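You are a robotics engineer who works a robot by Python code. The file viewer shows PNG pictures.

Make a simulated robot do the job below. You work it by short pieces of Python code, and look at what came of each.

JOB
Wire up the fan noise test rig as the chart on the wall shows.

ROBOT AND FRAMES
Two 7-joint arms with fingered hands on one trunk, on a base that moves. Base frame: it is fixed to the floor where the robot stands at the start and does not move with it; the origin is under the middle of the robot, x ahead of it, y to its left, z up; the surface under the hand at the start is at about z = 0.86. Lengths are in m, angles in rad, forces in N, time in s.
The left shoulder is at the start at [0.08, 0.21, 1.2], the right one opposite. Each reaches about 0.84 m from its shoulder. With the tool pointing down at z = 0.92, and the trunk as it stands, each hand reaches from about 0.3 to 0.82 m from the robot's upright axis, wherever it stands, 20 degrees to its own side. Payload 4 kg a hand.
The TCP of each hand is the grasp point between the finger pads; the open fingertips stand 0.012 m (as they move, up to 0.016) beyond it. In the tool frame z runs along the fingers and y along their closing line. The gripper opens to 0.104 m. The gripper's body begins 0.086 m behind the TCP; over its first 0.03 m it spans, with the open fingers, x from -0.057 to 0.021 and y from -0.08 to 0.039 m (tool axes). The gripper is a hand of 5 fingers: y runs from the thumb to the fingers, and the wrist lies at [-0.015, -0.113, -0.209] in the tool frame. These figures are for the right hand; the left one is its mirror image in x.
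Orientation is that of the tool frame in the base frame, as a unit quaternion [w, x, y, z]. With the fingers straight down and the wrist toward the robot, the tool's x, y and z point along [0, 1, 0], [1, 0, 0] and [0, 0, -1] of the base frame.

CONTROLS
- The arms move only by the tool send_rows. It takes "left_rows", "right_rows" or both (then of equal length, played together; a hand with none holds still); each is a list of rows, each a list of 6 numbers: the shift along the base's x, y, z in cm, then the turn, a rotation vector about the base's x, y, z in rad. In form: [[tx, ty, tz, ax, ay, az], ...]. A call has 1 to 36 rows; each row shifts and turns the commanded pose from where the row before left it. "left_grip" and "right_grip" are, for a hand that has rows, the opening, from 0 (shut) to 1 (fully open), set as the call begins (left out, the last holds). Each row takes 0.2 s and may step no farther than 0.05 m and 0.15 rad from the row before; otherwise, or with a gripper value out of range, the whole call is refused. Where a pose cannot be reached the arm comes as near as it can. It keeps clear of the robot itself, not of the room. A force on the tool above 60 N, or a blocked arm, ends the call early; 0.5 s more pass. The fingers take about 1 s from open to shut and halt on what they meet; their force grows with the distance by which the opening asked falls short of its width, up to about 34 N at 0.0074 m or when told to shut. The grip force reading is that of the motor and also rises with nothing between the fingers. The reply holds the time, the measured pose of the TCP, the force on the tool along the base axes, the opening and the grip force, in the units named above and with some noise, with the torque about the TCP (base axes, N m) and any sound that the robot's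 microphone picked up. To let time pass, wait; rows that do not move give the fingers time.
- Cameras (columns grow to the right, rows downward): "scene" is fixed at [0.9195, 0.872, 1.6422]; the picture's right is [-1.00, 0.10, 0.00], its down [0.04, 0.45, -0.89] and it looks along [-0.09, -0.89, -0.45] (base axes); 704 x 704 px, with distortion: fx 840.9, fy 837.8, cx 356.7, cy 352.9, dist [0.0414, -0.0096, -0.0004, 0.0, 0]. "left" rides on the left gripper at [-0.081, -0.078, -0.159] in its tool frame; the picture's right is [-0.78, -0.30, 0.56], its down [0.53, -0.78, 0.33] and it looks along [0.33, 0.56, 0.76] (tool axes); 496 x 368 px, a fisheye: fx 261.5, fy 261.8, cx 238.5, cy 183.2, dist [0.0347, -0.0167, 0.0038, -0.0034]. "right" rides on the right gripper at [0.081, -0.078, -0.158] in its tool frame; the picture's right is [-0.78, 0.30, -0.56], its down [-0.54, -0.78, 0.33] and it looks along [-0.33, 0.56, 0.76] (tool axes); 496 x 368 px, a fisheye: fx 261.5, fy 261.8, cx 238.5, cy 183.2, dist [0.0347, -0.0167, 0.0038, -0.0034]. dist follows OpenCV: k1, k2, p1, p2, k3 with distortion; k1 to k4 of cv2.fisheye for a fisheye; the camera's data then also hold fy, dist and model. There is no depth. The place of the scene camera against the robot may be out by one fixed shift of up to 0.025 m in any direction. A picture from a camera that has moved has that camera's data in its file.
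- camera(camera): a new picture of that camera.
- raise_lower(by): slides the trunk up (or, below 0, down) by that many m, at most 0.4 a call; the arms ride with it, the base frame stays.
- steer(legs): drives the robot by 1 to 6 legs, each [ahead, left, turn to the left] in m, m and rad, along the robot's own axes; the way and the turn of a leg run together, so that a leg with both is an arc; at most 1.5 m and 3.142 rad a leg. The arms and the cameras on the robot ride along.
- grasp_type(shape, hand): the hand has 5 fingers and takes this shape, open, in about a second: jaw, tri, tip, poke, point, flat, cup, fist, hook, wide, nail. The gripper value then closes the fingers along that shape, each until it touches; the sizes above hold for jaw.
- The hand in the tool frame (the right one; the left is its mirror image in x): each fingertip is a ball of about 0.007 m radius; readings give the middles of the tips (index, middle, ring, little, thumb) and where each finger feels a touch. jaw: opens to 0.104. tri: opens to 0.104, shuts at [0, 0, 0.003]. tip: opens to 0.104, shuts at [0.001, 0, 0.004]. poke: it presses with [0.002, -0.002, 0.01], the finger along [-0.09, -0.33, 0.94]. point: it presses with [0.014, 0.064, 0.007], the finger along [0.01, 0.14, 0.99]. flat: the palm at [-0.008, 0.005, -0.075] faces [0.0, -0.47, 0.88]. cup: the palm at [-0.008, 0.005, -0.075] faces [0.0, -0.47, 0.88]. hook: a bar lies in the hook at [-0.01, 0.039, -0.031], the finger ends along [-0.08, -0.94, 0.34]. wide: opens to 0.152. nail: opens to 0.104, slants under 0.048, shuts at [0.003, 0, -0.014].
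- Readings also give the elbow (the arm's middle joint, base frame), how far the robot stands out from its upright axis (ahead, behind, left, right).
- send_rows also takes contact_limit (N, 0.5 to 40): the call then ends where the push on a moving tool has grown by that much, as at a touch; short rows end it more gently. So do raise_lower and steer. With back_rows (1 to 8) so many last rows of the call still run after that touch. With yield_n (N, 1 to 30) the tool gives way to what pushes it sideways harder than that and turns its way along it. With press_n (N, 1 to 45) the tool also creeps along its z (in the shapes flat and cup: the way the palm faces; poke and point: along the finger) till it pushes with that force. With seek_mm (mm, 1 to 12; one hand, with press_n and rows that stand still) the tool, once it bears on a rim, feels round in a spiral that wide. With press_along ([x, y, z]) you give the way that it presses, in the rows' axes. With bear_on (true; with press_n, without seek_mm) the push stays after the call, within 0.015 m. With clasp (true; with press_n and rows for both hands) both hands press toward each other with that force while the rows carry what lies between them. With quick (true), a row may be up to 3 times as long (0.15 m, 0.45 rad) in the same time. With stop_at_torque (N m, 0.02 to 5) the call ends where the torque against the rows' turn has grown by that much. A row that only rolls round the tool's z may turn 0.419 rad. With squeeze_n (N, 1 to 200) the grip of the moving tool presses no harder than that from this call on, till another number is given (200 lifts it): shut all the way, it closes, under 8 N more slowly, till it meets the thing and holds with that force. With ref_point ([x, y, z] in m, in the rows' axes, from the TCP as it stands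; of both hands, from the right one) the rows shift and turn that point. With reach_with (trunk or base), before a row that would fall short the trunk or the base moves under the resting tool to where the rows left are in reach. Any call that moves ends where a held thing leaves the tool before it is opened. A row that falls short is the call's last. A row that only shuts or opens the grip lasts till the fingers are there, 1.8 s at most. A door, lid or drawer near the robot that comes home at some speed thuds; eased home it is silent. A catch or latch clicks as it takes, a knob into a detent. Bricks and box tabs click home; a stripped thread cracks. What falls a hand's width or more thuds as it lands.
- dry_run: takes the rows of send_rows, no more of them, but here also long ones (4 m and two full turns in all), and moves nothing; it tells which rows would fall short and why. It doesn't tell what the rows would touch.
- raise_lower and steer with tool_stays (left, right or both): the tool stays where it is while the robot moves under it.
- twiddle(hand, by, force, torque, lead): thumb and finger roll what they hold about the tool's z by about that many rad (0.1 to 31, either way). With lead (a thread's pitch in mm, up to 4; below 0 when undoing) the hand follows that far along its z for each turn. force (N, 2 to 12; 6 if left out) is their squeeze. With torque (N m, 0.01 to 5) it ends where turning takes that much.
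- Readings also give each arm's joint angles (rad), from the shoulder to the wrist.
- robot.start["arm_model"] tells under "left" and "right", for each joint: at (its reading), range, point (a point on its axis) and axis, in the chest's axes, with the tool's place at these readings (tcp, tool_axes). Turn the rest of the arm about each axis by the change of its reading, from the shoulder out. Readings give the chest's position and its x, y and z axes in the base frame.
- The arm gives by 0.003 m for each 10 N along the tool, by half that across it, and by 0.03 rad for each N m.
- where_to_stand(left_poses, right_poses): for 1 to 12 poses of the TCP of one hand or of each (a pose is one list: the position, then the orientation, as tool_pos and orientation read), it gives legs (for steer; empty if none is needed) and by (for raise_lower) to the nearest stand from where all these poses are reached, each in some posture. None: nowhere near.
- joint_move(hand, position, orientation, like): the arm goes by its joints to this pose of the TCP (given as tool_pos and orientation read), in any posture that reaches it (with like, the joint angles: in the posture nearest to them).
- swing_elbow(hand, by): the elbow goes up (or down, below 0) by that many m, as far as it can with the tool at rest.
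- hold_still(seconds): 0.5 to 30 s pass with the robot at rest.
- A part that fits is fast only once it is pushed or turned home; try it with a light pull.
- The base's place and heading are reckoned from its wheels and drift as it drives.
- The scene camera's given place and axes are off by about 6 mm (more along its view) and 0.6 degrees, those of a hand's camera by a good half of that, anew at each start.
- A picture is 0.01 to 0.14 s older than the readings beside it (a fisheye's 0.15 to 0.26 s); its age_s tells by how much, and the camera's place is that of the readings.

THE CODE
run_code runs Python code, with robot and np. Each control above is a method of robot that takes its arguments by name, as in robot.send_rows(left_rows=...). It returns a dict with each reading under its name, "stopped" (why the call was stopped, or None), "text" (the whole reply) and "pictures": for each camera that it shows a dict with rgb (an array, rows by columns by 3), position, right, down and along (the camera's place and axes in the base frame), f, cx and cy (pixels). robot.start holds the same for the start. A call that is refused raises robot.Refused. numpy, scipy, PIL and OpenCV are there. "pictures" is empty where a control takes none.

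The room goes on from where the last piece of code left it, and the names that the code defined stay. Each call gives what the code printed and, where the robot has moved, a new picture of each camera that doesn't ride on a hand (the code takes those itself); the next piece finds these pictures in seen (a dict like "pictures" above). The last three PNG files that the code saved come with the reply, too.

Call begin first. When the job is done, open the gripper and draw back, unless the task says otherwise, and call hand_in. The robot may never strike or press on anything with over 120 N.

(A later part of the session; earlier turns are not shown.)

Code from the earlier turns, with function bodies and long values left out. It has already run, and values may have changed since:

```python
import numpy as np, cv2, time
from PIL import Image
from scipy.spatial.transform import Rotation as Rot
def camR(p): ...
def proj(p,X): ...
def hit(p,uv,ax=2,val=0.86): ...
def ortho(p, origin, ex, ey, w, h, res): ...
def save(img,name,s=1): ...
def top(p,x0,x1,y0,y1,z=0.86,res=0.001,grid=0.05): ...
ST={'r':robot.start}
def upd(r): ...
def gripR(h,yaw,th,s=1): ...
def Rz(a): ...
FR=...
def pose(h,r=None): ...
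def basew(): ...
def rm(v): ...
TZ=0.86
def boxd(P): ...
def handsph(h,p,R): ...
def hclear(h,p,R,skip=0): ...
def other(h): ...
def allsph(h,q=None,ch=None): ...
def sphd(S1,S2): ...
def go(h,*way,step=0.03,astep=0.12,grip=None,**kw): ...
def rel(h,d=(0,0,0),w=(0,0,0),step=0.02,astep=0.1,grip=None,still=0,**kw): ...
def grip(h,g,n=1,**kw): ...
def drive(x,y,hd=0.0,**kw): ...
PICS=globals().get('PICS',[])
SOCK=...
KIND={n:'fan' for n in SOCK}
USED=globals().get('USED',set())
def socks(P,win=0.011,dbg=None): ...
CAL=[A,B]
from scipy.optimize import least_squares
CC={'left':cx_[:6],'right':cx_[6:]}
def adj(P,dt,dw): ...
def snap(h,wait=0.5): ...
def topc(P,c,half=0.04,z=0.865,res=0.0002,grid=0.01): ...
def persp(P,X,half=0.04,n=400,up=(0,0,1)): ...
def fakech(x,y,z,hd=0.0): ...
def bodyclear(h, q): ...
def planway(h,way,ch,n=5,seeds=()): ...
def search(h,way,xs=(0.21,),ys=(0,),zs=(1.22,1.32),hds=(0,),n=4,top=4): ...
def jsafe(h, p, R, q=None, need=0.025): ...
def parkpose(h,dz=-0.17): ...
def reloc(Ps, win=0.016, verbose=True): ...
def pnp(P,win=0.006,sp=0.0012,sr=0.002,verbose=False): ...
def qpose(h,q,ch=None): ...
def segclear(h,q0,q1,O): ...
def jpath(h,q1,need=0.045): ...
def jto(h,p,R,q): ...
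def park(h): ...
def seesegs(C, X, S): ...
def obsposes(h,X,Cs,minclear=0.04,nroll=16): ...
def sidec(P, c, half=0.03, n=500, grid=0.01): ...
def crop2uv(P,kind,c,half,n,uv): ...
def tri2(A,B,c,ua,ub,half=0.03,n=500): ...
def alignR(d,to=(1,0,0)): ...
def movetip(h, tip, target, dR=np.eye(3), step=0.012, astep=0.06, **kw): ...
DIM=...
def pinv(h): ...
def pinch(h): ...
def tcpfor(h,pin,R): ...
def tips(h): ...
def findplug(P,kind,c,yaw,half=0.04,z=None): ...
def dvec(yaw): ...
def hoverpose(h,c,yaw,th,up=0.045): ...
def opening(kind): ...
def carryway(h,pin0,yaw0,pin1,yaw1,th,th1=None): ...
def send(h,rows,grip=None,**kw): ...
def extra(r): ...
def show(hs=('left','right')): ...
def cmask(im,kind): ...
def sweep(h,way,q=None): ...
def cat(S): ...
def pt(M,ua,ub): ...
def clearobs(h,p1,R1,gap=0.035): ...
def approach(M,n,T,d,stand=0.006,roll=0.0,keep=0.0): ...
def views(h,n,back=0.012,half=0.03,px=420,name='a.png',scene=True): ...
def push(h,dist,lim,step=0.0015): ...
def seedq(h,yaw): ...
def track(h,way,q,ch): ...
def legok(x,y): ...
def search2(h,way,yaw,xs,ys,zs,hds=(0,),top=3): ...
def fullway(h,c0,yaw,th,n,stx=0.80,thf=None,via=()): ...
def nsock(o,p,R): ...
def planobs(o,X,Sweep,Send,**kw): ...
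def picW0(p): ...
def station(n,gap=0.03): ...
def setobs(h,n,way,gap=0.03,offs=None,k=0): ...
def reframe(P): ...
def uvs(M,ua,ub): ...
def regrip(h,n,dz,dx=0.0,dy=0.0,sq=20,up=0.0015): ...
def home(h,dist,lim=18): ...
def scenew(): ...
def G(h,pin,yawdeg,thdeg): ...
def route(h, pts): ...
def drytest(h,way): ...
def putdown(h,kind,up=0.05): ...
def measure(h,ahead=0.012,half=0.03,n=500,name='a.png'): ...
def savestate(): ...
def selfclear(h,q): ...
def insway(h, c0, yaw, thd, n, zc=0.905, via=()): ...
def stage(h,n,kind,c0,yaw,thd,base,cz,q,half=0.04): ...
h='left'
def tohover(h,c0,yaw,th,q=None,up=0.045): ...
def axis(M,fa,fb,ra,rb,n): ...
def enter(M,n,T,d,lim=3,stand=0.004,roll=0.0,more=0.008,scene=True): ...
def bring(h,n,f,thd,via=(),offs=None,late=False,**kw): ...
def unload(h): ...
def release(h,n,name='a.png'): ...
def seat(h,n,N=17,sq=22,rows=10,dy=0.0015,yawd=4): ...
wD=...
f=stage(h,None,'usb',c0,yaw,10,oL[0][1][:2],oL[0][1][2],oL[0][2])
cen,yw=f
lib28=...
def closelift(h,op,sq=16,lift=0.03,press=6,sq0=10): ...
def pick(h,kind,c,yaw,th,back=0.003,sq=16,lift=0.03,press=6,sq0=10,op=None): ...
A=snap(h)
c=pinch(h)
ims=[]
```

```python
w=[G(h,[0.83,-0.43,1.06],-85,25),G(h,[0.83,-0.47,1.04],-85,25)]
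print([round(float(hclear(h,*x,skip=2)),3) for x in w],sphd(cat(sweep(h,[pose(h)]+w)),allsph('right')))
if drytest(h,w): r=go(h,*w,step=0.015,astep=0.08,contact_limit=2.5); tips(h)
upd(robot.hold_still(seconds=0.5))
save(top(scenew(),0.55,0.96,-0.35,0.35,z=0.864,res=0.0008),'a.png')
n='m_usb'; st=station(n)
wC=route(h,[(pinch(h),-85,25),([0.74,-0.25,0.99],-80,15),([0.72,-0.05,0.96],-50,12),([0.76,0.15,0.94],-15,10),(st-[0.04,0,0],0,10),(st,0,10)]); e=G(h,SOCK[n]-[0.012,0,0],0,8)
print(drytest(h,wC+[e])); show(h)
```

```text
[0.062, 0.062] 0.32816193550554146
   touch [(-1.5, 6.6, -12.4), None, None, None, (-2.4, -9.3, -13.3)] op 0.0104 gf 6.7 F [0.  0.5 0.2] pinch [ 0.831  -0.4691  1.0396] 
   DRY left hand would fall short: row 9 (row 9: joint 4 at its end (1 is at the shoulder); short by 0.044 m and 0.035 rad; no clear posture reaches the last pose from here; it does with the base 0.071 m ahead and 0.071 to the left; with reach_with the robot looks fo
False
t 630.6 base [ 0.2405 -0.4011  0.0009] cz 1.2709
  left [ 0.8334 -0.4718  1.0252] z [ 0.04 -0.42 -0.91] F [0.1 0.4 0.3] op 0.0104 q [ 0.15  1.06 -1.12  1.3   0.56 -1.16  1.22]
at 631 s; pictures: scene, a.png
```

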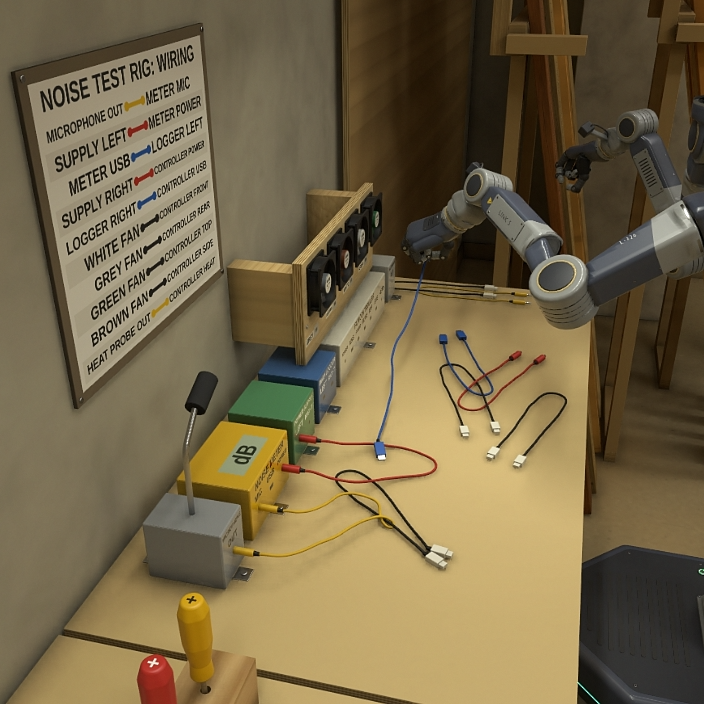

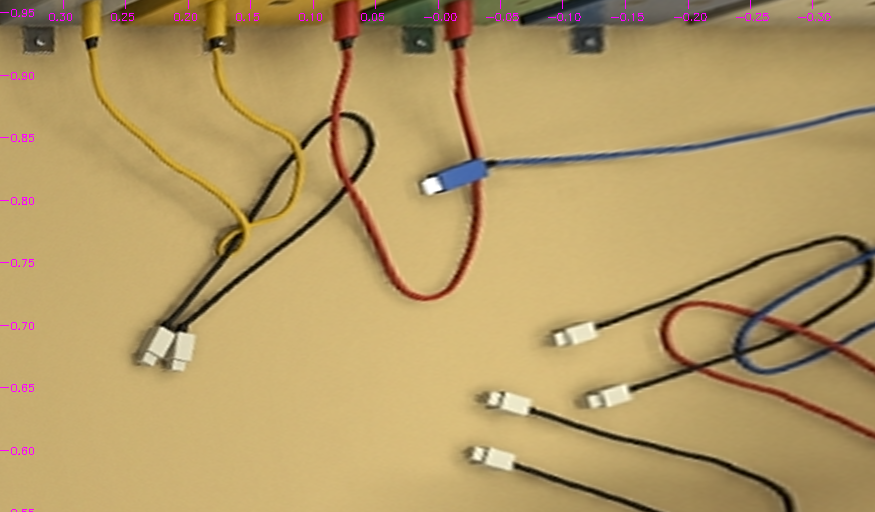

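```python
w=[G(h,[0.82,-0.50,1.12],-85,30),G(h,[0.82,-0.53,1.12],-85,30)]
if drytest(h,w): r=go(h,*w,step=0.015,astep=0.08,contact_limit=2.5); tips(h)
upd(robot.hold_still(seconds=0.5))
save(top(scenew(),0.6,0.96,-0.3,0.3,z=0.864,res=0.001),'a.png')
```

```text
touch [(-1.3, 7.1, -11.4), None, None, None, (-2.3, -9.0, -12.8)] op 0.0104 gf 7.0 F [-0.4  0.7  0.3] pinch [ 0.8202 -0.529   1.1199]
at 636 s; pictures: scene, a.png
```

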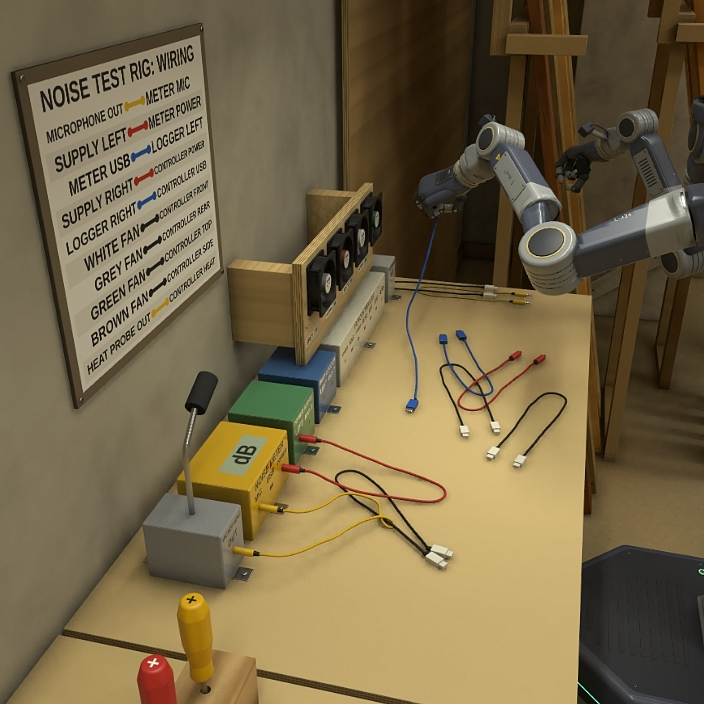

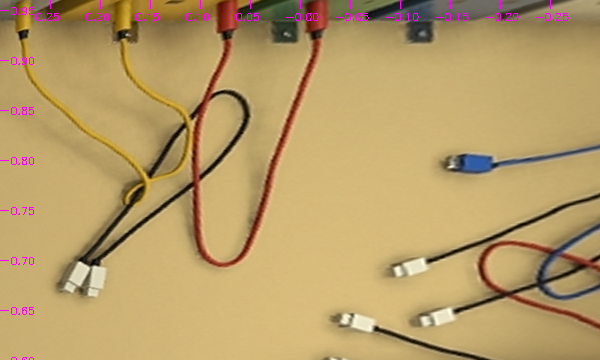

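```python
w=route(h,[(pinch(h),-85,30),([0.76,-0.33,1.10],-80,25),([0.75,-0.18,1.05],-60,15)])
assert drytest(h,w); go(h,*w[1:],step=0.025,astep=0.1); tips(h)
drive(0.31,-0.19); tips(h); show(h)
wC=route(h,[(pinch(h),-60,15),([0.78,0.15,0.96],-15,10),(st-[0.08,0,-0.01],0,10)]); wS=[G(h,st,0,10)]
assert drytest(h,wC+wS+[e]); go(h,*wC[1:],step=0.02,astep=0.1)
A=snap(h); reloc([A]); go(h,*wS,step=0.012); tips(h)
setobs(h,n,wS+[e]); M=measure(h); show()
```

```text
touch [(-1.4, 7.2, -11.1), None, None, None, (-2.0, -9.1, -12.3)] op 0.0104 gf 7.0 F [ 1.1 -0.4  0. ] pinch [ 0.7502 -0.182   1.0518] 
   touch [(-0.7, 7.6, -12.0), None, None, None, (-1.5, -9.5, -12.5)] op 0.0104 gf 7.3 F [-0.1  0.1  0.5] pinch [0.8216 0.0257 1.0501] 
t 642.6 base [ 0.3109 -0.197   0.0059] cz 1.2708
  left [0.8238 0.0259 1.0354] z [ 0.13 -0.23 -0.96] F [-0.1  0.1  0.5] op 0.0104 q [ 0.93  0.89 -1.22  2.    0.44 -1.65  1.21]
reloc: too few 1
   touch [(-1.1, 6.7, -12.0), None, None, None, (-1.9, -9.1, -13.3)] op 0.0104 gf 7.1 F [0.3 0.  0.3] pinch [0.8832 0.1707 0.905 ] 
  obs 8 4.46 [ 0.71   -0.0033  1.0124] [-0.02  0.97  0.24] [-0.08  0.35 -0.49  1.5   1.25 -1.28  2.2 ] (-0.1, 0.34, 0.13) (60, 90) socks 2
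   touch [(-1.2, 6.4, -11.8), None, None, None, (-2.3, -9.2, -13.0)] op 0.0104 gf 7.6 F [-0.1 -0.1 -0.4] pinch [0.8831 0.1708 0.9048] 
   sockets seen 0 1 c [0.8951 0.1708 0.9018]
t 654.3 base [ 0.3109 -0.1972  0.0059] cz 1.2724
  left [0.8827 0.1728 0.89  ] z [ 0.17  0.   -0.98] F [-0.1 -0.1 -0.4] op 0.0104 q [ 0.68  0.82 -1.12  1.25  0.04 -1.7   1.91]
  right [ 0.7096 -0.0039  1.0124] z [-0.02  0.97  0.24] F [-0.1  0.  -0.2] op 0.024 q [-0.03  0.36 -0.57  1.51  1.26 -1.25  2.22]
at 654 s; pictures: scene, a.png
```

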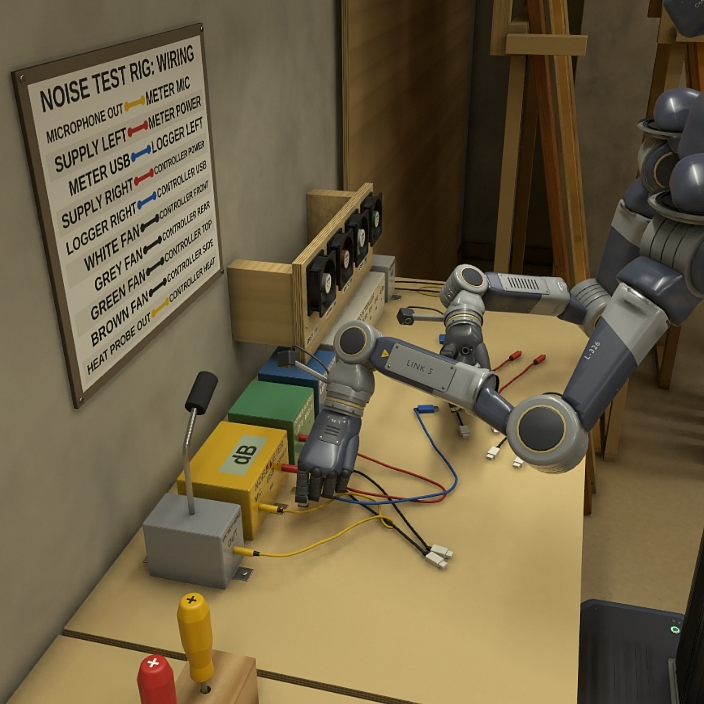

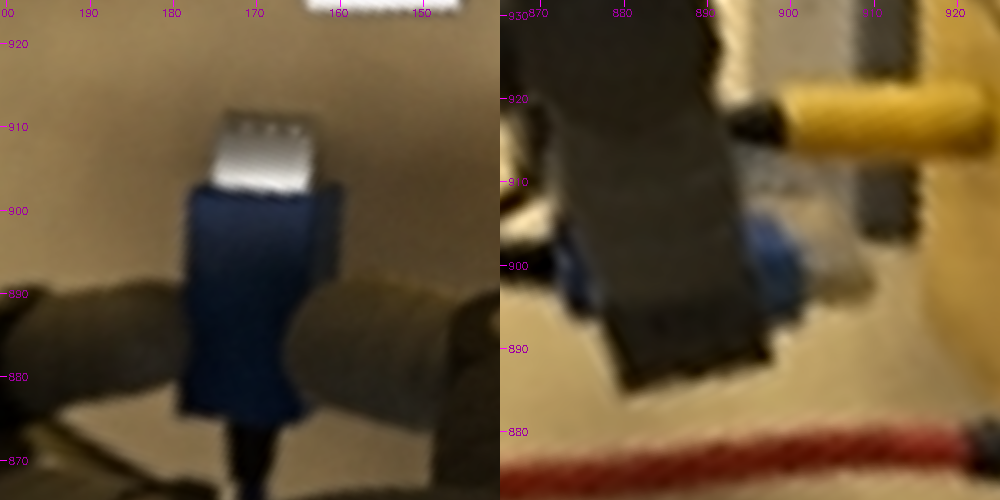

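```python
lib29=r'''
LRES=0.0004; LW=0.021; LH=0.0075
if 'LAB' not in globals(): LAB={}
def handfree(P,uv):
    u=uv[:,0] if P['hand']=='right' else 490-uv[:,0]; v=uv[:,1]
    return ((uv[:,0]>6)&(uv[:,0]<490)&(v>6)&(v<362)&((u<208)|(v<130)|((u>400)&(v<170)))&(np.hypot(uv[:,0]-238,v-183)<285)).all()
def corners(X,w=LW,h=LH): return np.array([X+[0,a*w,b*h] for a in(-1,1) for b in(-1,1)])
def lgray(im):
    g=im.astype(np.float32).mean(2); return g
def addlabels(Ps):
    for n,S in SOCK.items():
        for tag,dy,dz in ((('a',0,0.0205),('b',0,0.0395)) if S[2]<0.95 else (('a',0.037,0),)):
            X=S+[0,dy,dz]
            for P in Ps:
                v=X-P['position']; d=np.linalg.norm(v); q=d/(v[0]/d)
                if v[0]<0.05 or v@P['along']<0 or not handfree(P,proj(P,corners(X))) or n not in P['seen']: continue
                if P['hand']=='left': q*=1.15
                if q<0.45 and (n+tag not in LAB or q<LAB[n+tag][2]):
                    T=lgray(ortho(P,X+[0,LW,LH],[0,-1,0],[0,0,-1],2*LW+LRES,2*LH+LRES,LRES))
                    if T.std()>9: LAB[n+tag]=(X,T,q)
def findlab(P,k,win=0.008):
    X,T,q=LAB[k]; v=X-P['position']; d=np.linalg.norm(v)
    if v[0]/d<0.2 or d>0.5 or v@P['along']<0 or not handfree(P,proj(P,corners(X))): return None
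    win=round(win/LRES)*LRES
    g=lgray(ortho(P,X+[0,LW+win,LH+win],[0,-1,0],[0,0,-1],2*(LW+win)+LRES,2*(LH+win)+LRES,LRES))
    T=cv2.GaussianBlur(T,(0,0),max(0.5,0.45*d/261/LRES)); M=cv2.matchTemplate(g,T,cv2.TM_CCOEFF_NORMED); j,i=np.unravel_index(M.argmax(),M.shape); sc=M[j,i]
    if sc<0.7 or i in(0,M.shape[1]-1) or j in(0,M.shape[0]-1): return None
    di=(M[j,i-1]-M[j,i+1])/(2*(M[j,i-1]-2*sc+M[j,i+1])); dj=(M[j-1,i]-M[j+1,i])/(2*(M[j-1,i]-2*sc+M[j+1,i]))
    Y=X+[0,win-(i+di)*LRES,win-(j+dj)*LRES]; return proj(P,Y)[0],Y,sc
def marks(P,win=0.008):
    o={n:(SOCK[n],f[0],f[1],f[2]) for n,f in socks(P,win).items()}
    if 'hand' in P:
        for k in LAB:
            f=findlab(P,k,win)
            if f: o[k]=(LAB[k][0],f[0],f[1],f[2])
    return o
def reloc(Ps,win=0.012,verbose=True):
    obs=[(P,X,uv) for P in Ps for X,uv,_,_ in marks(P,win).values()]
    if len(obs)<3: print('reloc: too few',len(obs)); return None
    b=basew(); c=np.array([b[0],b[1],0])
    def mv(P,x):
        Q=dict(P); R=Rz(x[3]); Q['position']=R@(P['position']-c)+c+x[:3]; Q['right'],Q['down'],Q['along']=(R@camR(P)).T; return Q
    def res(x): return np.concatenate([(proj(mv(P,x),X)[0]-uv)/0.5 for P,X,uv in obs]+[x/np.array([0.005,0.005,0.0005,0.004])])
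    s=least_squares(res,np.zeros(4),loss='cauchy',f_scale=2,x_scale=0.001); x=s.x
    s=least_squares(res,least_squares(res,np.zeros(4),loss='soft_l1',x_scale=0.001).x,loss='cauchy',f_scale=2,x_scale=0.001); x=s.x
    FR['phi']-=x[3]; FR['t']=Rz(x[3])@(FR['t']-c)+c+x[:3]
    for P in Ps: P.update(mv(P,x)); P['tool']={k:pose(k,P['r']) for k in('left','right')}
    if verbose: print('reloc n=%d'%len(obs),(x*1000).round(1),'med px %.2f'%(np.median(np.abs(s.fun[:2*len(obs)]))*0.5))
    return x
def pnp(P,win=0.006,sp=0.0012,sr=0.002,verbose=False):
    o=marks(P,win)
    if not o: return P,0
    X=np.array([v[0] for v in o.values()]); uv=np.array([v[1] for v in o.values()])
    s=least_squares(lambda x:np.r_[((proj(adj(P,x[:3],x[3:]),X)-uv)/0.2).ravel(),x[:3]/sp,x[3:]/sr],np.zeros(6),loss='soft_l1',x_scale=0.001)
    if verbose: print('pnp',P['hand'],list(o),(camR(P)@s.x[:3]*1000).round(1),(s.x[3:]*1000).round(1),'res',np.abs(s.fun[:-6]).max().round(1))
    return adj(P,s.x[:3],s.x[3:]),len(o)
'''
open('lib29.py','w').write(lib29); exec(lib29)
U0=set(USED); USED.clear(); refs=[]
for P in CAL:
    Q=adj(P,CC[P['hand']][:3],CC[P['hand']][3:]); sn=socks(Q,0.006)
    if len(sn)>=4: Q,_=pnp(Q); Q['seen']=set(sn); refs.append(Q)
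USED.update(U0); addlabels(refs); print({k:round(float(v[2]),2) for k,v in LAB.items()})
A=PICS[-3]; print(A['hand'],A['position'],{k:(np.round((v[2]-v[0])[1:]*1000,1).tolist(),round(float(v[3]),2)) for k,v in marks(A,0.012).items()})
ims=[np.clip(v[1],0,255).astype(np.uint8) for v in LAB.values()]; ims+=[ims[0]*0]*(-len(ims)%8); save(np.vstack([np.hstack(ims[i:i+8]) for i in range(0,len(ims),8)]),'b.png')
```

```text
{'mic_outa': 0.3, 'mic_outb': 0.29, 'm_mica': 0.3, 'm_micb': 0.29, 'm_usba': 0.34, 'm_usbb': 0.34, 'm_powa': 0.39, 'm_powb': 0.37, 's_lefta': 0.31, 's_leftb': 0.29, 's_righta': 0.27, 's_rightb': 0.26, 'l_lefta': 0.25, 'l_leftb': 0.24, 'l_righta': 0.27, 'l_rightb': 0.26, 'c_powa': 0.28, 'c_usba': 0.27, 'c_fronta': 0.27, 'c_frontb': 0.26, 'c_reara': 0.3, 'c_rearb': 0.29, 'c_topb': 0.43, 'greya': 0.27, 'browna': 0.28, 'whitea': 0.3}
left [0.8528 0.0967 1.0709] {'m_usb': ([-2.1, 3.4], 0.97), 'mic_outa': ([-4.5, 2.8], 0.81), 'm_mica': ([-3.2, 3.2], 0.94), 'm_micb': ([-3.0, 2.8], 0.96), 'm_usba': ([-2.4, 3.4], 0.95), 'm_usbb': ([-2.3, 3.0], 0.94), 'm_powa': ([-1.0, 3.5], 0.85)}
at 654 s; pictures: b.png
```

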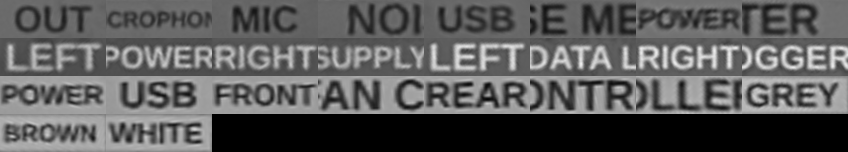

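```python
reloc([A])
def measure(h,ahead=0.012,half=0.027,n=540,name='a.png',wait=0.5):
    o=other(h); B=snap(o,wait); A=snap(h,0); tips(h)
    A,na=pnp(A); B,nb=pnp(B); c=pinch(h)+[ahead,0,-0.003]
    M=dict(A=A,B=B,c=c,half=half,n=n,h=h); print('   marks seen',na,nb,'c',c)
    save(np.hstack([topc(A,c,half,z=c[2],res=2*half/n),sidec(B,c,half,n)]),name); return M
def boxpts(kind):
    D=DIM[kind]; L,W,H,T=D['L'],D['W'],D['H'],D['T']; tw,tz=TIPSZ[kind]
    def box(x0,x1,w,h): return np.array([[x,y,z] for x in(x0,x1) for y in(-w/2,w/2) for z in(-h/2,h/2)])
    return [box(-L,0,W,H),box(0,T,tw,tz)]
TIPSZ=dict(usb=(0.012,0.0045),fan=(0.010,0.0065),bar=(0.0055,0.0055),jack=(0.0035,0.0035))
EDG=[(i,j) for i in range(8) for j in range(i+1,8) if bin(i^j).count('1')==1]
def overlay(M,kind,Fr,R,name='a.png'):
    c,half,n=M['c'],M['half'],M['n']; res=2*half/n; ims=[topc(M['A'],c,half,z=c[2],res=res),sidec(M['B'],c,half,n)]
    for B_ in boxpts(kind):
        X=Fr+B_@R.T
        a=hit(M['A'],proj(M['A'],X),2,c[2]); ua=np.c_[(c[1]+half-a[:,1])/res,(c[0]+half-a[:,0])/res]
        b=hit(M['B'],proj(M['B'],X),1,c[1]); ub=np.c_[(b[:,0]-c[0]+half)/res,(c[2]+half-b[:,2])/res]
        for im,u in zip(ims,(ua,ub)):
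            for i,j in EDG: cv2.line(im,tuple(int(round(v)) for v in u[i]),tuple(int(round(v)) for v in u[j]),(0,255,0),1)
    save(np.hstack(ims),name)
M=measure(h,wait=0)
save(np.clip(np.array(Image.open('a.png')).astype(float)/255,0,1).__pow__(0.65).__mul__(255).astype(np.uint8),'a.png')
```

```text
reloc n=7 [-2.3  1.2 -0.1 -1. ] med px 0.11
   touch [(-1.2, 6.4, -11.8), None, None, None, (-2.3, -9.2, -13.0)] op 0.0104 gf 7.6 F [-0.1 -0.1 -0.4] pinch [0.8812 0.1714 0.9047] 
   marks seen 0 6 c [0.8932 0.1714 0.9017]
at 654 s; pictures: a.png
```

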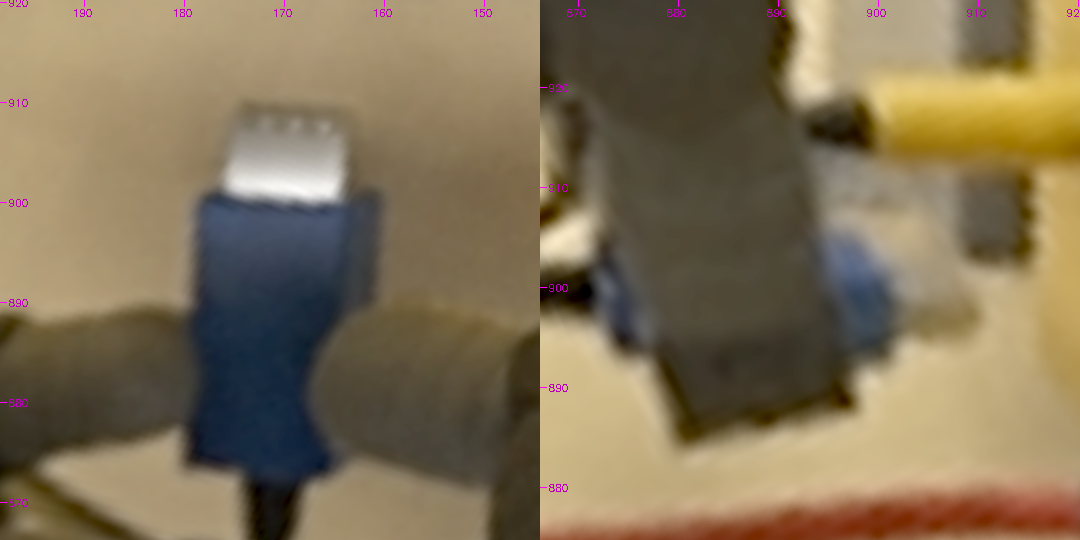

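```python
lib30=r'''
def classes(im,kind):
    f=im.astype(np.float32)+2; R,G,B=f[...,0],f[...,1],f[...,2]; V=f.max(2)
    if kind=='usb': pl=B/R>1.15
    elif kind=='bar': pl=G/R<0.6
    elif kind=='jack': pl=(B/R<0.38)&(G/R>0.6)
    else: pl=(B/R>WTH[0])&(V>WTH[1]*np.percentile(V,80))
    bg=(B/R<(0.72 if kind!='fan' else WTH[0]))&(B/R>0.4)&(G/R>0.72)&(V>0.5*np.percentile(V,80))&~pl
    return pl,bg
WTH=[0.70,0.62]
def sdist(poly,U):
    hull=cv2.convexHull(poly.astype(np.float32),returnPoints=False).ravel(); P=poly[hull]; E=np.roll(P,-1,0)-P; N=np.c_[E[:,1],-E[:,0]]; N/=np.linalg.norm(N,axis=1,keepdims=True)+1e-12
    if ((P.mean(0)-P[0])@N[0])>0: N=-N
    return (U@N.T-(P*N).sum(1)).max(1)
def fitplug(M,kind,Fr0=None,rollsd=3.0,name='a.png',pitch0=0.0):
    c,half=M['c'],M['half']; res=0.0003; n=int(round(2*half/res)); D=DIM[kind]; data=[]
    for P,view in ((M['A'],0),(M['B'],1)):
        im=ortho(P,[c[0]+half,c[1]+half,c[2]],[0,-1,0],[-1,0,0],2*half,2*half,res) if view==0 else ortho(P,[c[0]-half,c[1],c[2]+half],[1,0,0],[0,0,-1],2*half,2*half,res)
        pl,bg=classes(im,kind); k=np.ones((3,3),np.uint8)
        pl=cv2.morphologyEx(pl.astype(np.uint8),cv2.MORPH_OPEN,k)>0; bg=cv2.morphologyEx(bg.astype(np.uint8),cv2.MORPH_OPEN,k)>0
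        v,u=np.nonzero(pl|bg); data.append((P,view,np.c_[u,v]*res*1000,pl[v,u].astype(float),pl,bg))
    def mm(P,view,X):
        if view==0: a=hit(P,proj(P,X),2,c[2]); return np.c_[c[1]+half-a[:,1],c[0]+half-a[:,0]]*1000
        b=hit(P,proj(P,X),1,c[1]); return np.c_[b[:,0]-c[0]+half,c[2]+half-b[:,2]]*1000
    Fr0=c+[0.005,0,0] if Fr0 is None else np.array(Fr0); bx=boxpts(kind)
    def unpack(x): return Fr0+x[:3]/1000,Rot.from_euler('ZYX',[x[3],-x[4],x[5]],degrees=True).as_matrix()
    x=np.zeros(8); x[4]=pitch0
    for blur,band in ((1.0,7),(0.5,3),(0.35,2)):
        sel=[]
        for P,view,U,y,_,_ in data:
            Fr,R=unpack(x); d=sdist(mm(P,view,Fr+bx[0]@R.T),U); dt=sdist(mm(P,view,Fr+bx[1]@R.T),U)
            ok=(np.abs(np.minimum(d,dt))<band) if kind=='fan' else (np.abs(d)<band)&((dt>1.2)|(y>0.5))
            sel.append(ok)
        def res_(x):
            Fr,R=unpack(x); r=[]
            for (P,view,U,y,_,_),ok in zip(data,sel):
                d=sdist(mm(P,view,Fr+bx[0]@R.T),U[ok])
                if kind=='fan': d=np.minimum(d,sdist(mm(P,view,Fr+bx[1]@R.T),U[ok]))
                r.append((1/(1+np.exp(np.clip((d-x[6+view])/blur*1.7,-30,30)))-y[ok])*0.6)
            return np.concatenate(r+[[x[5]/rollsd,x[6]/0.5,x[7]/0.5,x[3]/15,x[4]/15]])
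        x=least_squares(res_,x,diff_step=None,x_scale=1.0,jac=lambda x:np.array([(res_(x+e*0.05)-res_(x-e*0.05))/0.1 for e in np.eye(8)]).T,max_nfev=25).x
    Fr,R=unpack(x); print('   fit front',Fr,'yaw %.1f pitch %.1f roll %.1f dil %.1f %.1f'%tuple(x[3:]))
    overlay(M,kind,Fr,R,name); return Fr+R[:,0]*D['T'],R[:,0],np.radians(x[5])
def measure(h,ahead=0.012,half=0.027,n=540,name='a.png',wait=0.5):
    o=other(h); B=snap(o,wait); A=snap(h,0); tips(h)
    A,na=pnp(A); B,nb=pnp(B); c=pinch(h)+[ahead,0,-0.003]
    M=dict(A=A,B=B,c=c,half=half,n=n,h=h); print('   marks seen',na,nb,'c',c)
    save(np.hstack([topc(A,c,half,z=c[2],res=2*half/n),sidec(B,c,half,n)]),name); return M
def boxpts(kind):
    D=DIM[kind]; L,W,H,T=D['L'],D['W'],D['H'],D['T']; tw,tz=TIPSZ[kind]
    if kind in('bar','jack'):
        a=np.linspace(0,2*np.pi,16,endpoint=False); cyl=lambda x0,x1,w:np.array([[x,w/2*np.cos(t),w/2*np.sin(t)] for x in(x0,x1) for t in a]); return [cyl(-L,0,W),cyl(0,T,tw)]
    def box(x0,x1,w,h): return np.array([[x,y,z] for x in(x0,x1) for y in(-w/2,w/2) for z in(-h/2,h/2)])
    return [box(-L,0,W,H),box(0,T,tw,tz)]
TIPSZ=dict(usb=(0.012,0.0045),fan=(0.010,0.0065),bar=(0.0055,0.0055),jack=(0.0035,0.0035))
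EDG=[(i,j) for i in range(8) for j in range(i+1,8) if bin(i^j).count('1')==1]
def overlay(M,kind,Fr,R,name='a.png'):
    c,half,n=M['c'],M['half'],M['n']; res=2*half/n; ims=[topc(M['A'],c,half,z=c[2],res=res),sidec(M['B'],c,half,n)]
    ims=[((im/255.)**0.75*255).astype(np.uint8) for im in ims]
    for B_ in boxpts(kind):
        X=Fr+B_@R.T
        a=hit(M['A'],proj(M['A'],X),2,c[2]); ua=np.c_[(c[1]+half-a[:,1])/res,(c[0]+half-a[:,0])/res]
        b=hit(M['B'],proj(M['B'],X),1,c[1]); ub=np.c_[(b[:,0]-c[0]+half)/res,(c[2]+half-b[:,2])/res]
        for im,u in zip(ims,(ua,ub)):
            if len(u)==8:
                for i,j in EDG: cv2.line(im,tuple(int(round(v)) for v in u[i]),tuple(int(round(v)) for v in u[j]),(0,255,0),1)
            else: cv2.polylines(im,[cv2.convexHull(np.round(u).astype(np.int32))],True,(0,255,0),1)
    save(np.hstack(ims),name)
'''
open('lib30.py','w').write(lib30); exec(lib30)
DIM['usb']['T']=0.009
T,d,roll=fitplug(M,'usb')
```

```text
fit front [0.9003 0.1698 0.9007] yaw -6.4 pitch 3.7 roll -4.9 dil -0.8 -0.6
at 654 s; pictures: a.png
```

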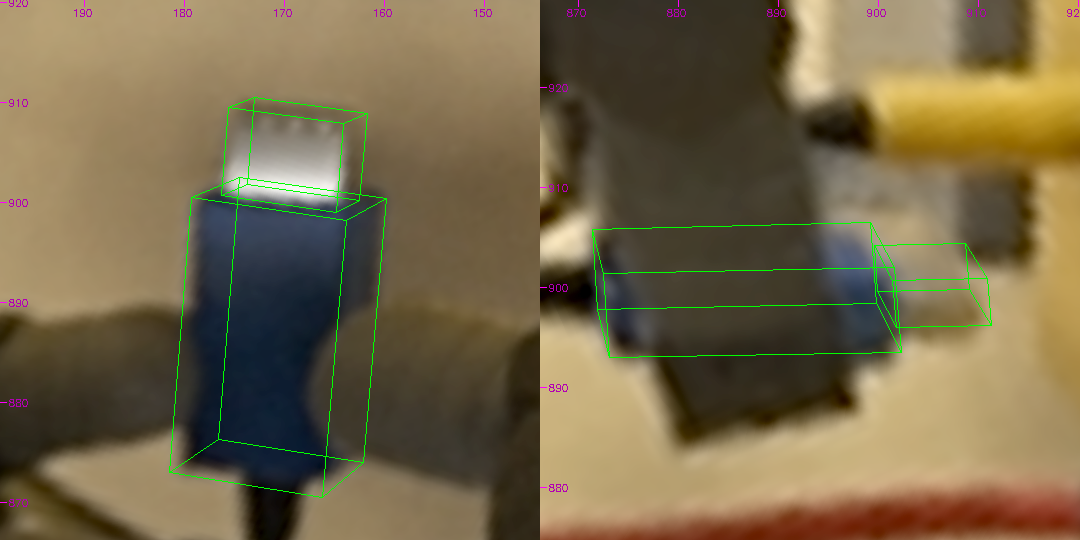

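```python
def byhand(Fr,yaw,pitch,roll,kind,M=None):
    R=Rot.from_euler('ZYX',[yaw,-pitch,roll],degrees=True).as_matrix(); Fr=np.array(Fr)
    if M: overlay(M,kind,Fr,R,'b.png')
    return Fr+R[:,0]*DIM[kind]['T'],R[:,0],np.radians(roll)
T,d,roll=byhand([0.9003,0.1698,0.9001],-4,1.5,0,'usb')
V=enter(M,n,T,d,scene=False)
```

```text
pitch 1.5 yaw -4.0 new tilt 8.4 clear 0.024
   observer aside 0.00 gap 0.076
   arrival error [ 0.7  0.6 -0.8]
   [stopped in row 9 (left hand): contact]
   moved [ 5.7 -2.6  0.8]
   touch [(-1.1, 7.1, -10.9), None, None, None, (-1.7, -9.0, -12.3)] op 0.0104 gf 9.2 F [-0.2 -0.8 -0.3] pinch [0.9145 0.1698 0.9054]
at 658 s; pictures: scene, a.png
```

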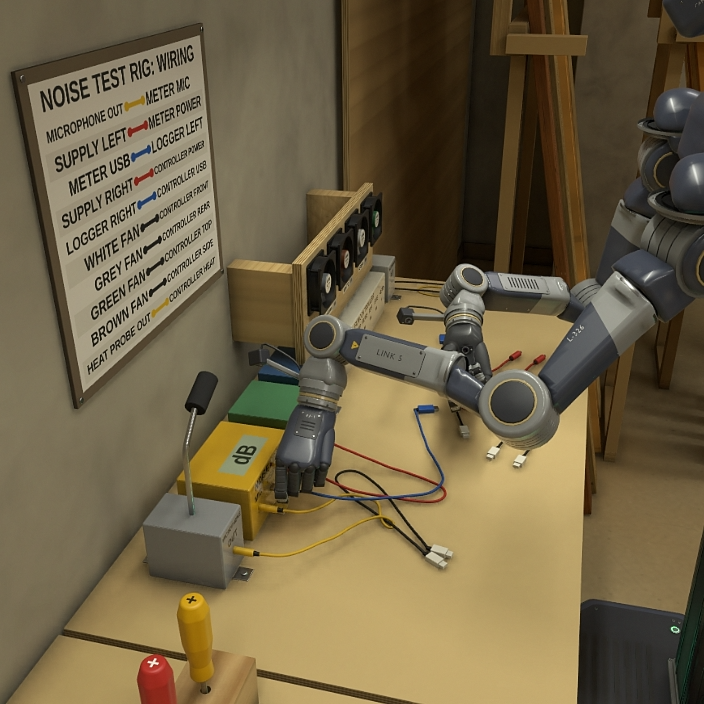

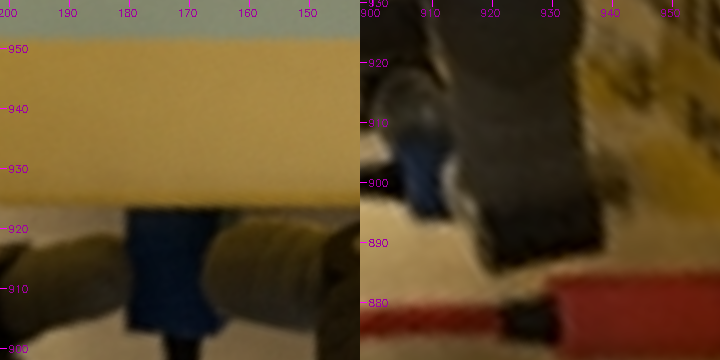

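```python
grip(h,0.0,squeeze_n=24)
r=send(h,[[0.]*6]*6,press_n=6,press_along=[1,0,0]); tips(h)
x0=pinch(h)[0]
if x0<0.9185:
    r=send(h,[[0.]*6]*4,press_n=10,press_along=[1,0,0],seek_mm=2.5); tips(h)
V=views(h,n,px=360,scene=False)
```

```text
touch [(-1.0, 7.3, -10.9), None, None, None, (-2.5, -9.0, -12.0)] op 0.0095 gf 23.9 F [-3.2 -1.8  0.6] pinch [0.9167 0.1706 0.9034] 
   [the left tool went since the first touch: [0.0026, -0.0038, -0.0009] | heard: snap | stopped in row 4 (left hand): it sank and bears again, or is held from two sides; the commanded pose is now the measured one]
   touch [(-4.7, 7.6, -11.8), None, None, None, (-3.9, -8.1, -13.4)] op 0.0094 gf 24.0 F [-5.5 -2.1 -0.6] pinch [0.9206 0.1687 0.9022] HEARD snap
at 676 s; pictures: scene, a.png
```

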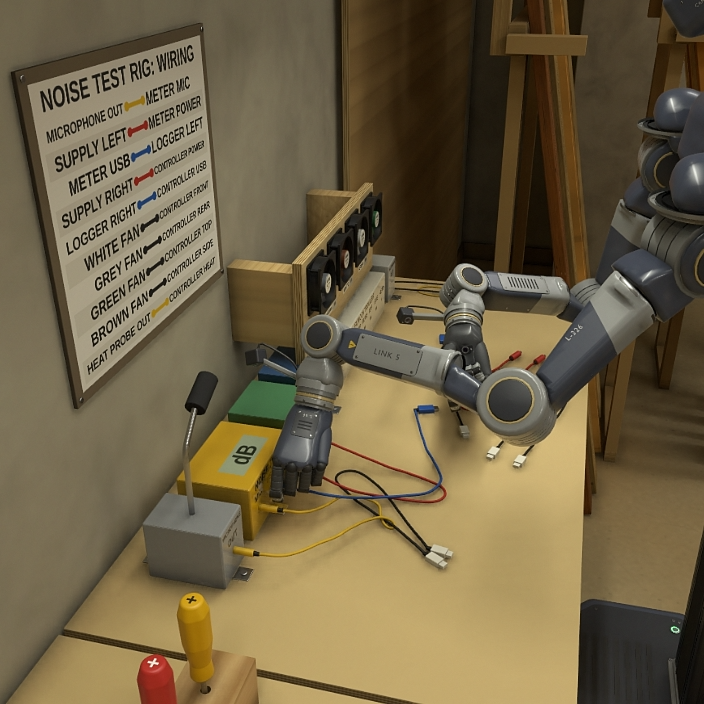

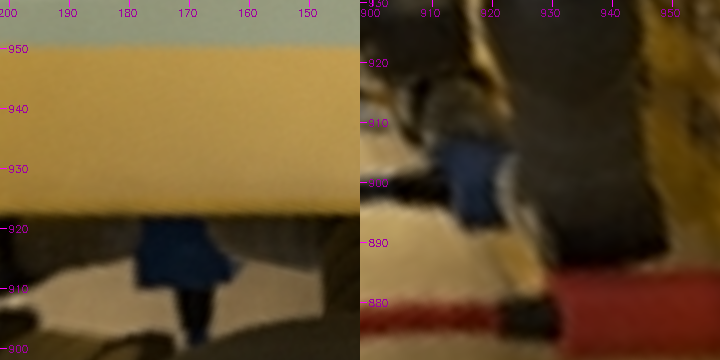

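```python
lib31=r'''
def release(h,n,name='a.png',extra_=0.005):
    unload(h)
    grip(h,(DIM[KIND[n]]['W']+extra_)/0.104,n=1)
    r=rel(h,[-0.004,0,0.022],step=0.008); rel(h,[-0.08,0,0.035],step=0.03); USED.add(n); savestate()
    A=snap(h); B=snap(other(h),0); c=SOCK[n]-[0.012,0,0]
    save(np.hstack([persp(A,c,0.035,300),sidec(pnp(B)[0],c,0.03,300)]),name)
def seekin(h,n,N=12,mm=2.5,sq=24,final=15):
    grip(h,0.0,squeeze_n=sq)
    r=send(h,[[0.]*6]*4,press_n=N,press_along=[1,0,0],seek_mm=mm); tips(h); ok='snap' in str(r.get('heard',''))
    r=send(h,[[0.]*6]*7,press_n=final,press_along=[1,0,0]); tips(h)
    return ok or 'snap' in str(r.get('heard',''))
'''
open('lib31.py','w').write(lib31); exec(lib31)
r=send(h,[[0.]*6]*7,press_n=14,press_along=[1,0,0]); tips(h)
release(h,n,'b.png')
rel('right',[-0.02,-0.15,0.06],step=0.045)
save(top(scenew(),0.55,0.96,-0.35,0.35,z=0.864,res=0.001),'a.png')
```

```text
touch [(-4.5, 7.0, -11.8), None, None, None, (-4.9, -8.7, -13.1)] op 0.0095 gf 24.0 F [-9.7 -1.4  0. ] pinch [0.9234 0.1686 0.904 ]
at 685 s; pictures: scene, b.png, a.png
```

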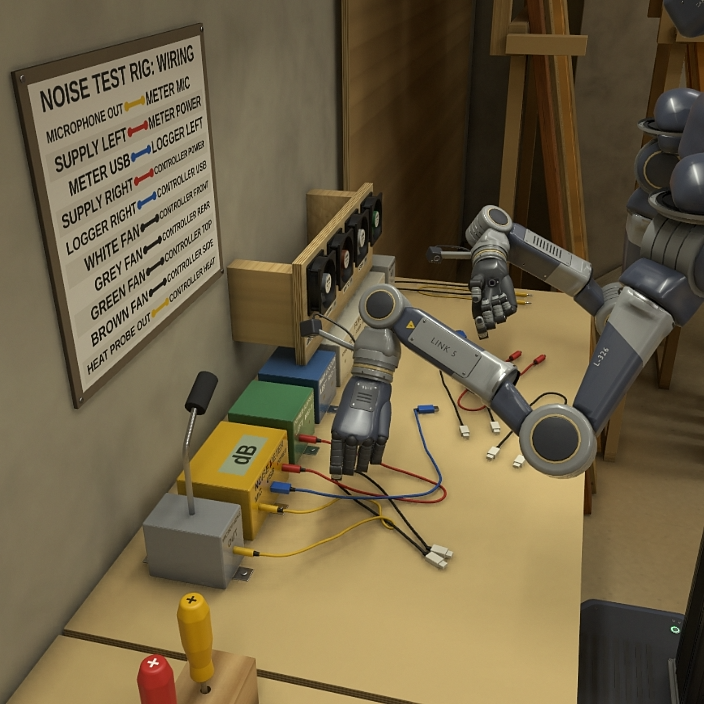

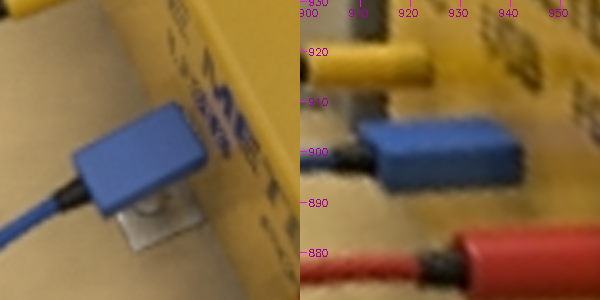

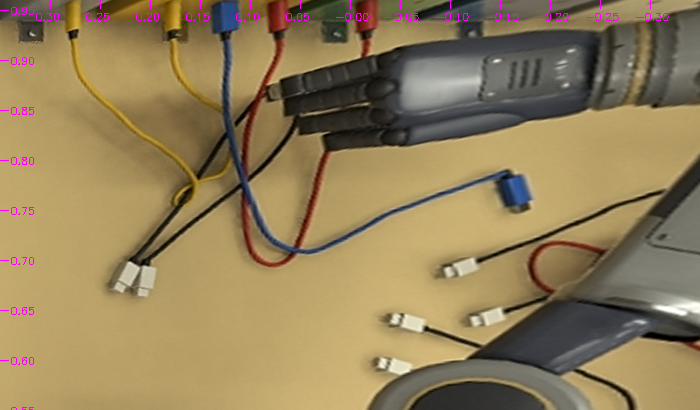

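```python
n='l_left'; c0=[0.77,-0.163]; yaw=np.radians(-165)
via=[([0.79,-0.15,0.93],-90,33)]
w,e=insway('left',c0,yaw,33,n,via=via); oL=search2('left',w+[e],yaw,xs=(0.3,0.36),ys=(-0.38,-0.3,-0.22),zs=(1.2,1.27,1.33))
print([round(float(hclear(h,*x,skip=2)),3) for x in w+[e]])
for t in (26,29,32,35):
    p,R=G('left',SOCK[n]-[0.016,0,-0.002],0,t); S,r_=handsph('left',p,R); print(t,(boxd(S)-r_).round(3))
```

```text
plan left 0.13 (0.3, -0.22, 1.27, 0.0) [ 0.38  0.93 -1.27  0.77  1.77 -1.39 -0.94] [-0.2   0.79 -0.53  0.85 -0.43 -1.58  2.33] m 0.26 q2 0.21 c 0.069
  plan left 0.10 (0.36, -0.3, 1.27, 0.0) [ 0.79  0.88 -1.47  1.09  1.75 -1.44 -0.93] [ 0.24  0.57 -0.88  1.3  -0.37 -1.67  2.25] m 0.18 q2 0.17 c 0.058
  plan left 0.09 (0.3, -0.38, 1.27, 0.0) [ 0.62  1.01 -1.34  0.61  1.82 -1.6  -1.22] [ 0.32  0.69 -0.79  1.09 -0.31 -1.45  2.13] m 0.37 q2 0.14 c 0.073
[0.005, 0.033, 0.044, 0.056, 0.068, 0.059, 0.05, 0.041, 0.041, -0.008]
26 [ 0.007  0.007  0.016  0.016  0.027  0.046  0.048  0.034  0.072  0.037  0.052  0.057  0.073 -0.008]
29 [0.007 0.007 0.017 0.018 0.027 0.043 0.045 0.036 0.074 0.039 0.054 0.064 0.082 0.   ]
32 [0.007 0.007 0.019 0.019 0.028 0.041 0.041 0.039 0.07  0.042 0.057 0.07  0.09  0.009]
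35 [0.008 0.008 0.02  0.021 0.029 0.038 0.038 0.042 0.066 0.045 0.06  0.077 0.098 0.017]
at 685 s; pictures: none, as the robot has not moved
```

```python
via=[([0.81,-0.15,0.935],-100,34),([0.83,-0.12,0.93],-45,34)]
w,e=insway('left',c0,yaw,34,n,via=via); oL=search2('left',w+[e],yaw,xs=(0.3,),ys=(-0.32,-0.27,-0.22),zs=(1.23,1.26))
f=stage(h,n,'usb',c0,yaw,34,oL[0][1][:2],oL[0][1][2],oL[0][2])
if f: M=bring(h,n,f,34,via=via,late=True); show()
if M: T,d,roll=fitplug(M,'usb',name='b.png')
```

```text
plan left 0.20 (0.3, -0.22, 1.26, 0.0) [ 0.38  0.95 -1.27  0.78  1.79 -1.41 -0.91] [-0.19  0.78 -0.54  0.88 -0.44 -1.59  2.33] m 0.24 q2 0.33 c 0.060
  plan left 0.17 (0.3, -0.27, 1.26, 0.0) [ 0.49  0.96 -1.3   0.77  1.8  -1.47 -0.99] [-0.02  0.73 -0.64  1.   -0.4  -1.57  2.27] m 0.30 q2 0.29 c 0.061
  plan left 0.16 (0.3, -0.32, 1.26, 0.0) [ 0.57  0.99 -1.32  0.73  1.82 -1.54 -1.07] [ 0.15  0.71 -0.72  1.07 -0.36 -1.53  2.21] m 0.38 q2 0.26 c 0.062
t 701.2 base [ 0.2986 -0.2222  0.0009] cz 1.26
  left [ 0.7913 -0.143   0.8893] z [-0.54 -0.15 -0.83] F [ 1.1 -0.6 -0.2] op 0.021 q [ 0.42  1.03 -1.27  0.82  1.82 -1.47 -0.87]
   plug usb [ 0.7643 -0.1616] yaw -159.5 len 29.1 wid 17.3
   [stopped in row 6 (left hand): contact]
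   touch [(-4.0, 6.1, -12.9), None, (34.3, 23.9, -29.3), (49.3, 15.8, -39.0), (-2.2, -10.3, -14.7)] op 0.0132 gf 10.2 F [0.6 0.  5.4] pinch [ 0.7684 -0.1615  0.8688] 
   touch [(-1.9, 7.1, -12.1), None, None, None, (-1.6, -9.0, -12.5)] op 0.0103 gf 7.0 F [ 0.6  0.8 -0.6] pinch [ 0.7663 -0.1609  0.8972] 
   touch [(-1.6, 6.8, -10.7), None, None, None, (-1.5, -9.7, -12.4)] op 0.0106 gf 7.2 F [ 0.1 -0.   0. ] pinch [ 0.8443 -0.0985  0.902 ] 
reloc n=12 [ 0.3 -0.2 -0.3  0.4] med px 0.08
  obs 10 4.98 [ 0.7498 -0.3195  0.9964] [0.05 0.96 0.26] [ 0.79  0.27 -0.49  1.54  1.37 -1.77  1.56] (-0.1, 0.4, 0.14) (140, 120) socks 5
   touch [(-2.4, 7.5, -12.1), None, None, None, (-3.5, -8.8, -13.3)] op 0.0113 gf 7.1 F [-0.1  0.  -0.4] pinch [ 0.8863 -0.0986  0.9044] 
   marks seen 7 11 c [ 0.8983 -0.0986  0.9014]
t 721.3 base [ 0.299  -0.2225  0.0013] cz 1.2623
  left [ 0.8919 -0.0967  0.8907] z [ 0.56 -0.01 -0.83] F [-0.1  0.  -0.4] op 0.0113 q [ 0.01  0.68 -0.93  1.21 -0.33 -1.77  2.49]
  right [ 0.7512 -0.3199  0.9956] z [0.06 0.96 0.26] F [0.4 0.  0. ] op 0.024 q [ 0.76  0.26 -0.46  1.55  1.35 -1.78  1.57]
   fit front [ 0.9004 -0.0962  0.9006] yaw 10.2 pitch -11.8 roll -0.2 dil 0.3 -0.3
at 721 s; pictures: scene, a.png, b.png
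```

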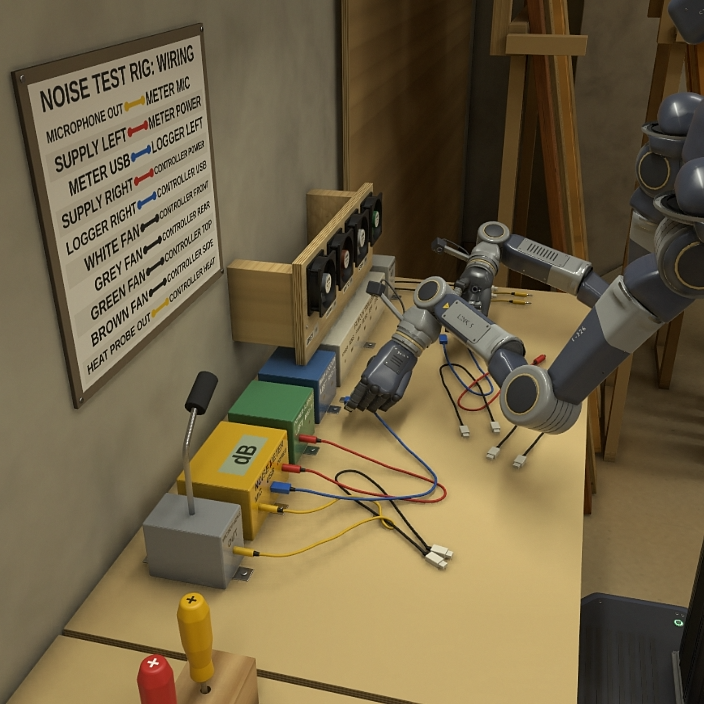

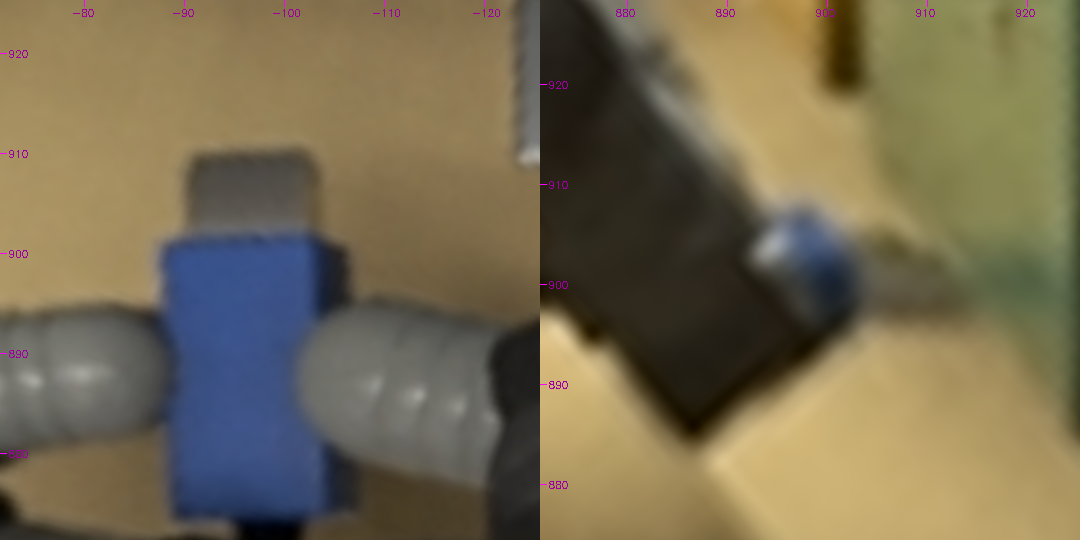

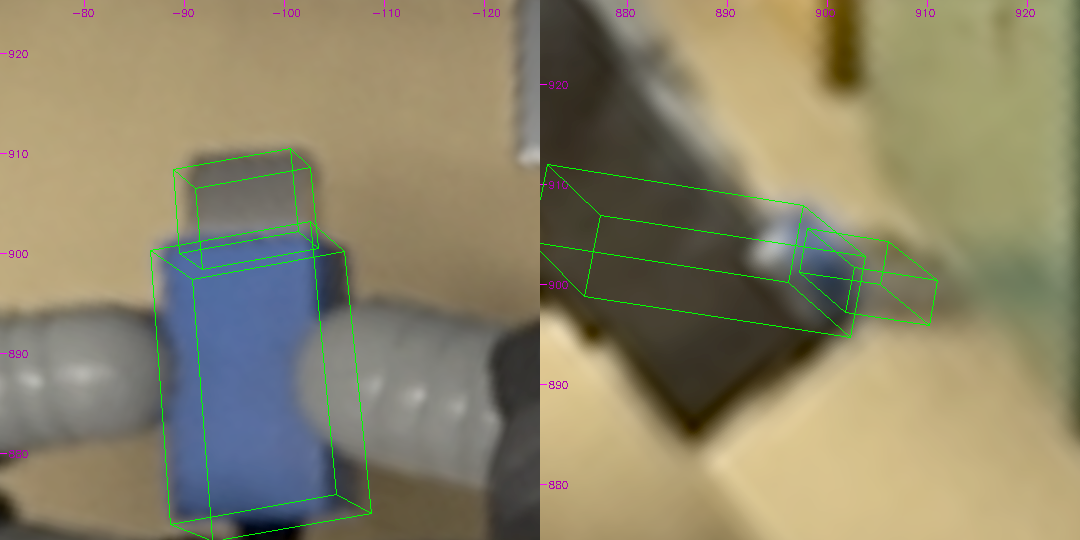

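```python
T,d,roll=byhand([0.9007,-0.0972,0.9015],2,2,0,'usb',M)
V=enter(M,n,T,d,scene=False)
print(hclear(h,*pose(h),skip=7))
ok=seekin(h,n); V=views(h,n,px=360,scene=False,name='c.png'); print(ok)
```

```text
pitch 2.0 yaw 2.0 new tilt 31.8 clear 0.010
   observer aside 0.00 gap 0.090
   arrival error [-0.6  1.  -0.7]
   [stopped in row 7 (left hand): contact]
   moved [ 4.4 -0.4  1.5]
   touch [(-3.3, 7.3, -12.2), None, None, None, (-2.6, -9.2, -12.6)] op 0.0108 gf 10.0 F [-0.8 -0.7 -0.2] pinch [ 0.9163 -0.0988  0.9044] 
0.018918865916613313
   [the left tool went since the first touch: [0.0063, 0.0006, 0.0033] | stopped in row 4 (left hand): it sank and bears again, or is held from two sides; the commanded pose is now the measured one]
   touch [(0.1, 7.4, -7.4), (12.9, 0.9, -31.3), None, None, (2.4, -8.6, -8.8)] op 0.0071 gf 24.0 F [-5.5 -0.1  0.8] pinch [ 0.9229 -0.0964  0.906 ] 
   touch [(1.5, 7.1, -6.9), (12.6, -0.1, -32.4), None, None, (3.1, -9.5, -8.6)] op 0.0071 gf 23.9 F [-11.7  -0.2   1.4] pinch [ 0.9254 -0.0957  0.9077] 
False
at 740 s; pictures: scene, b.png, a.png, c.png
```

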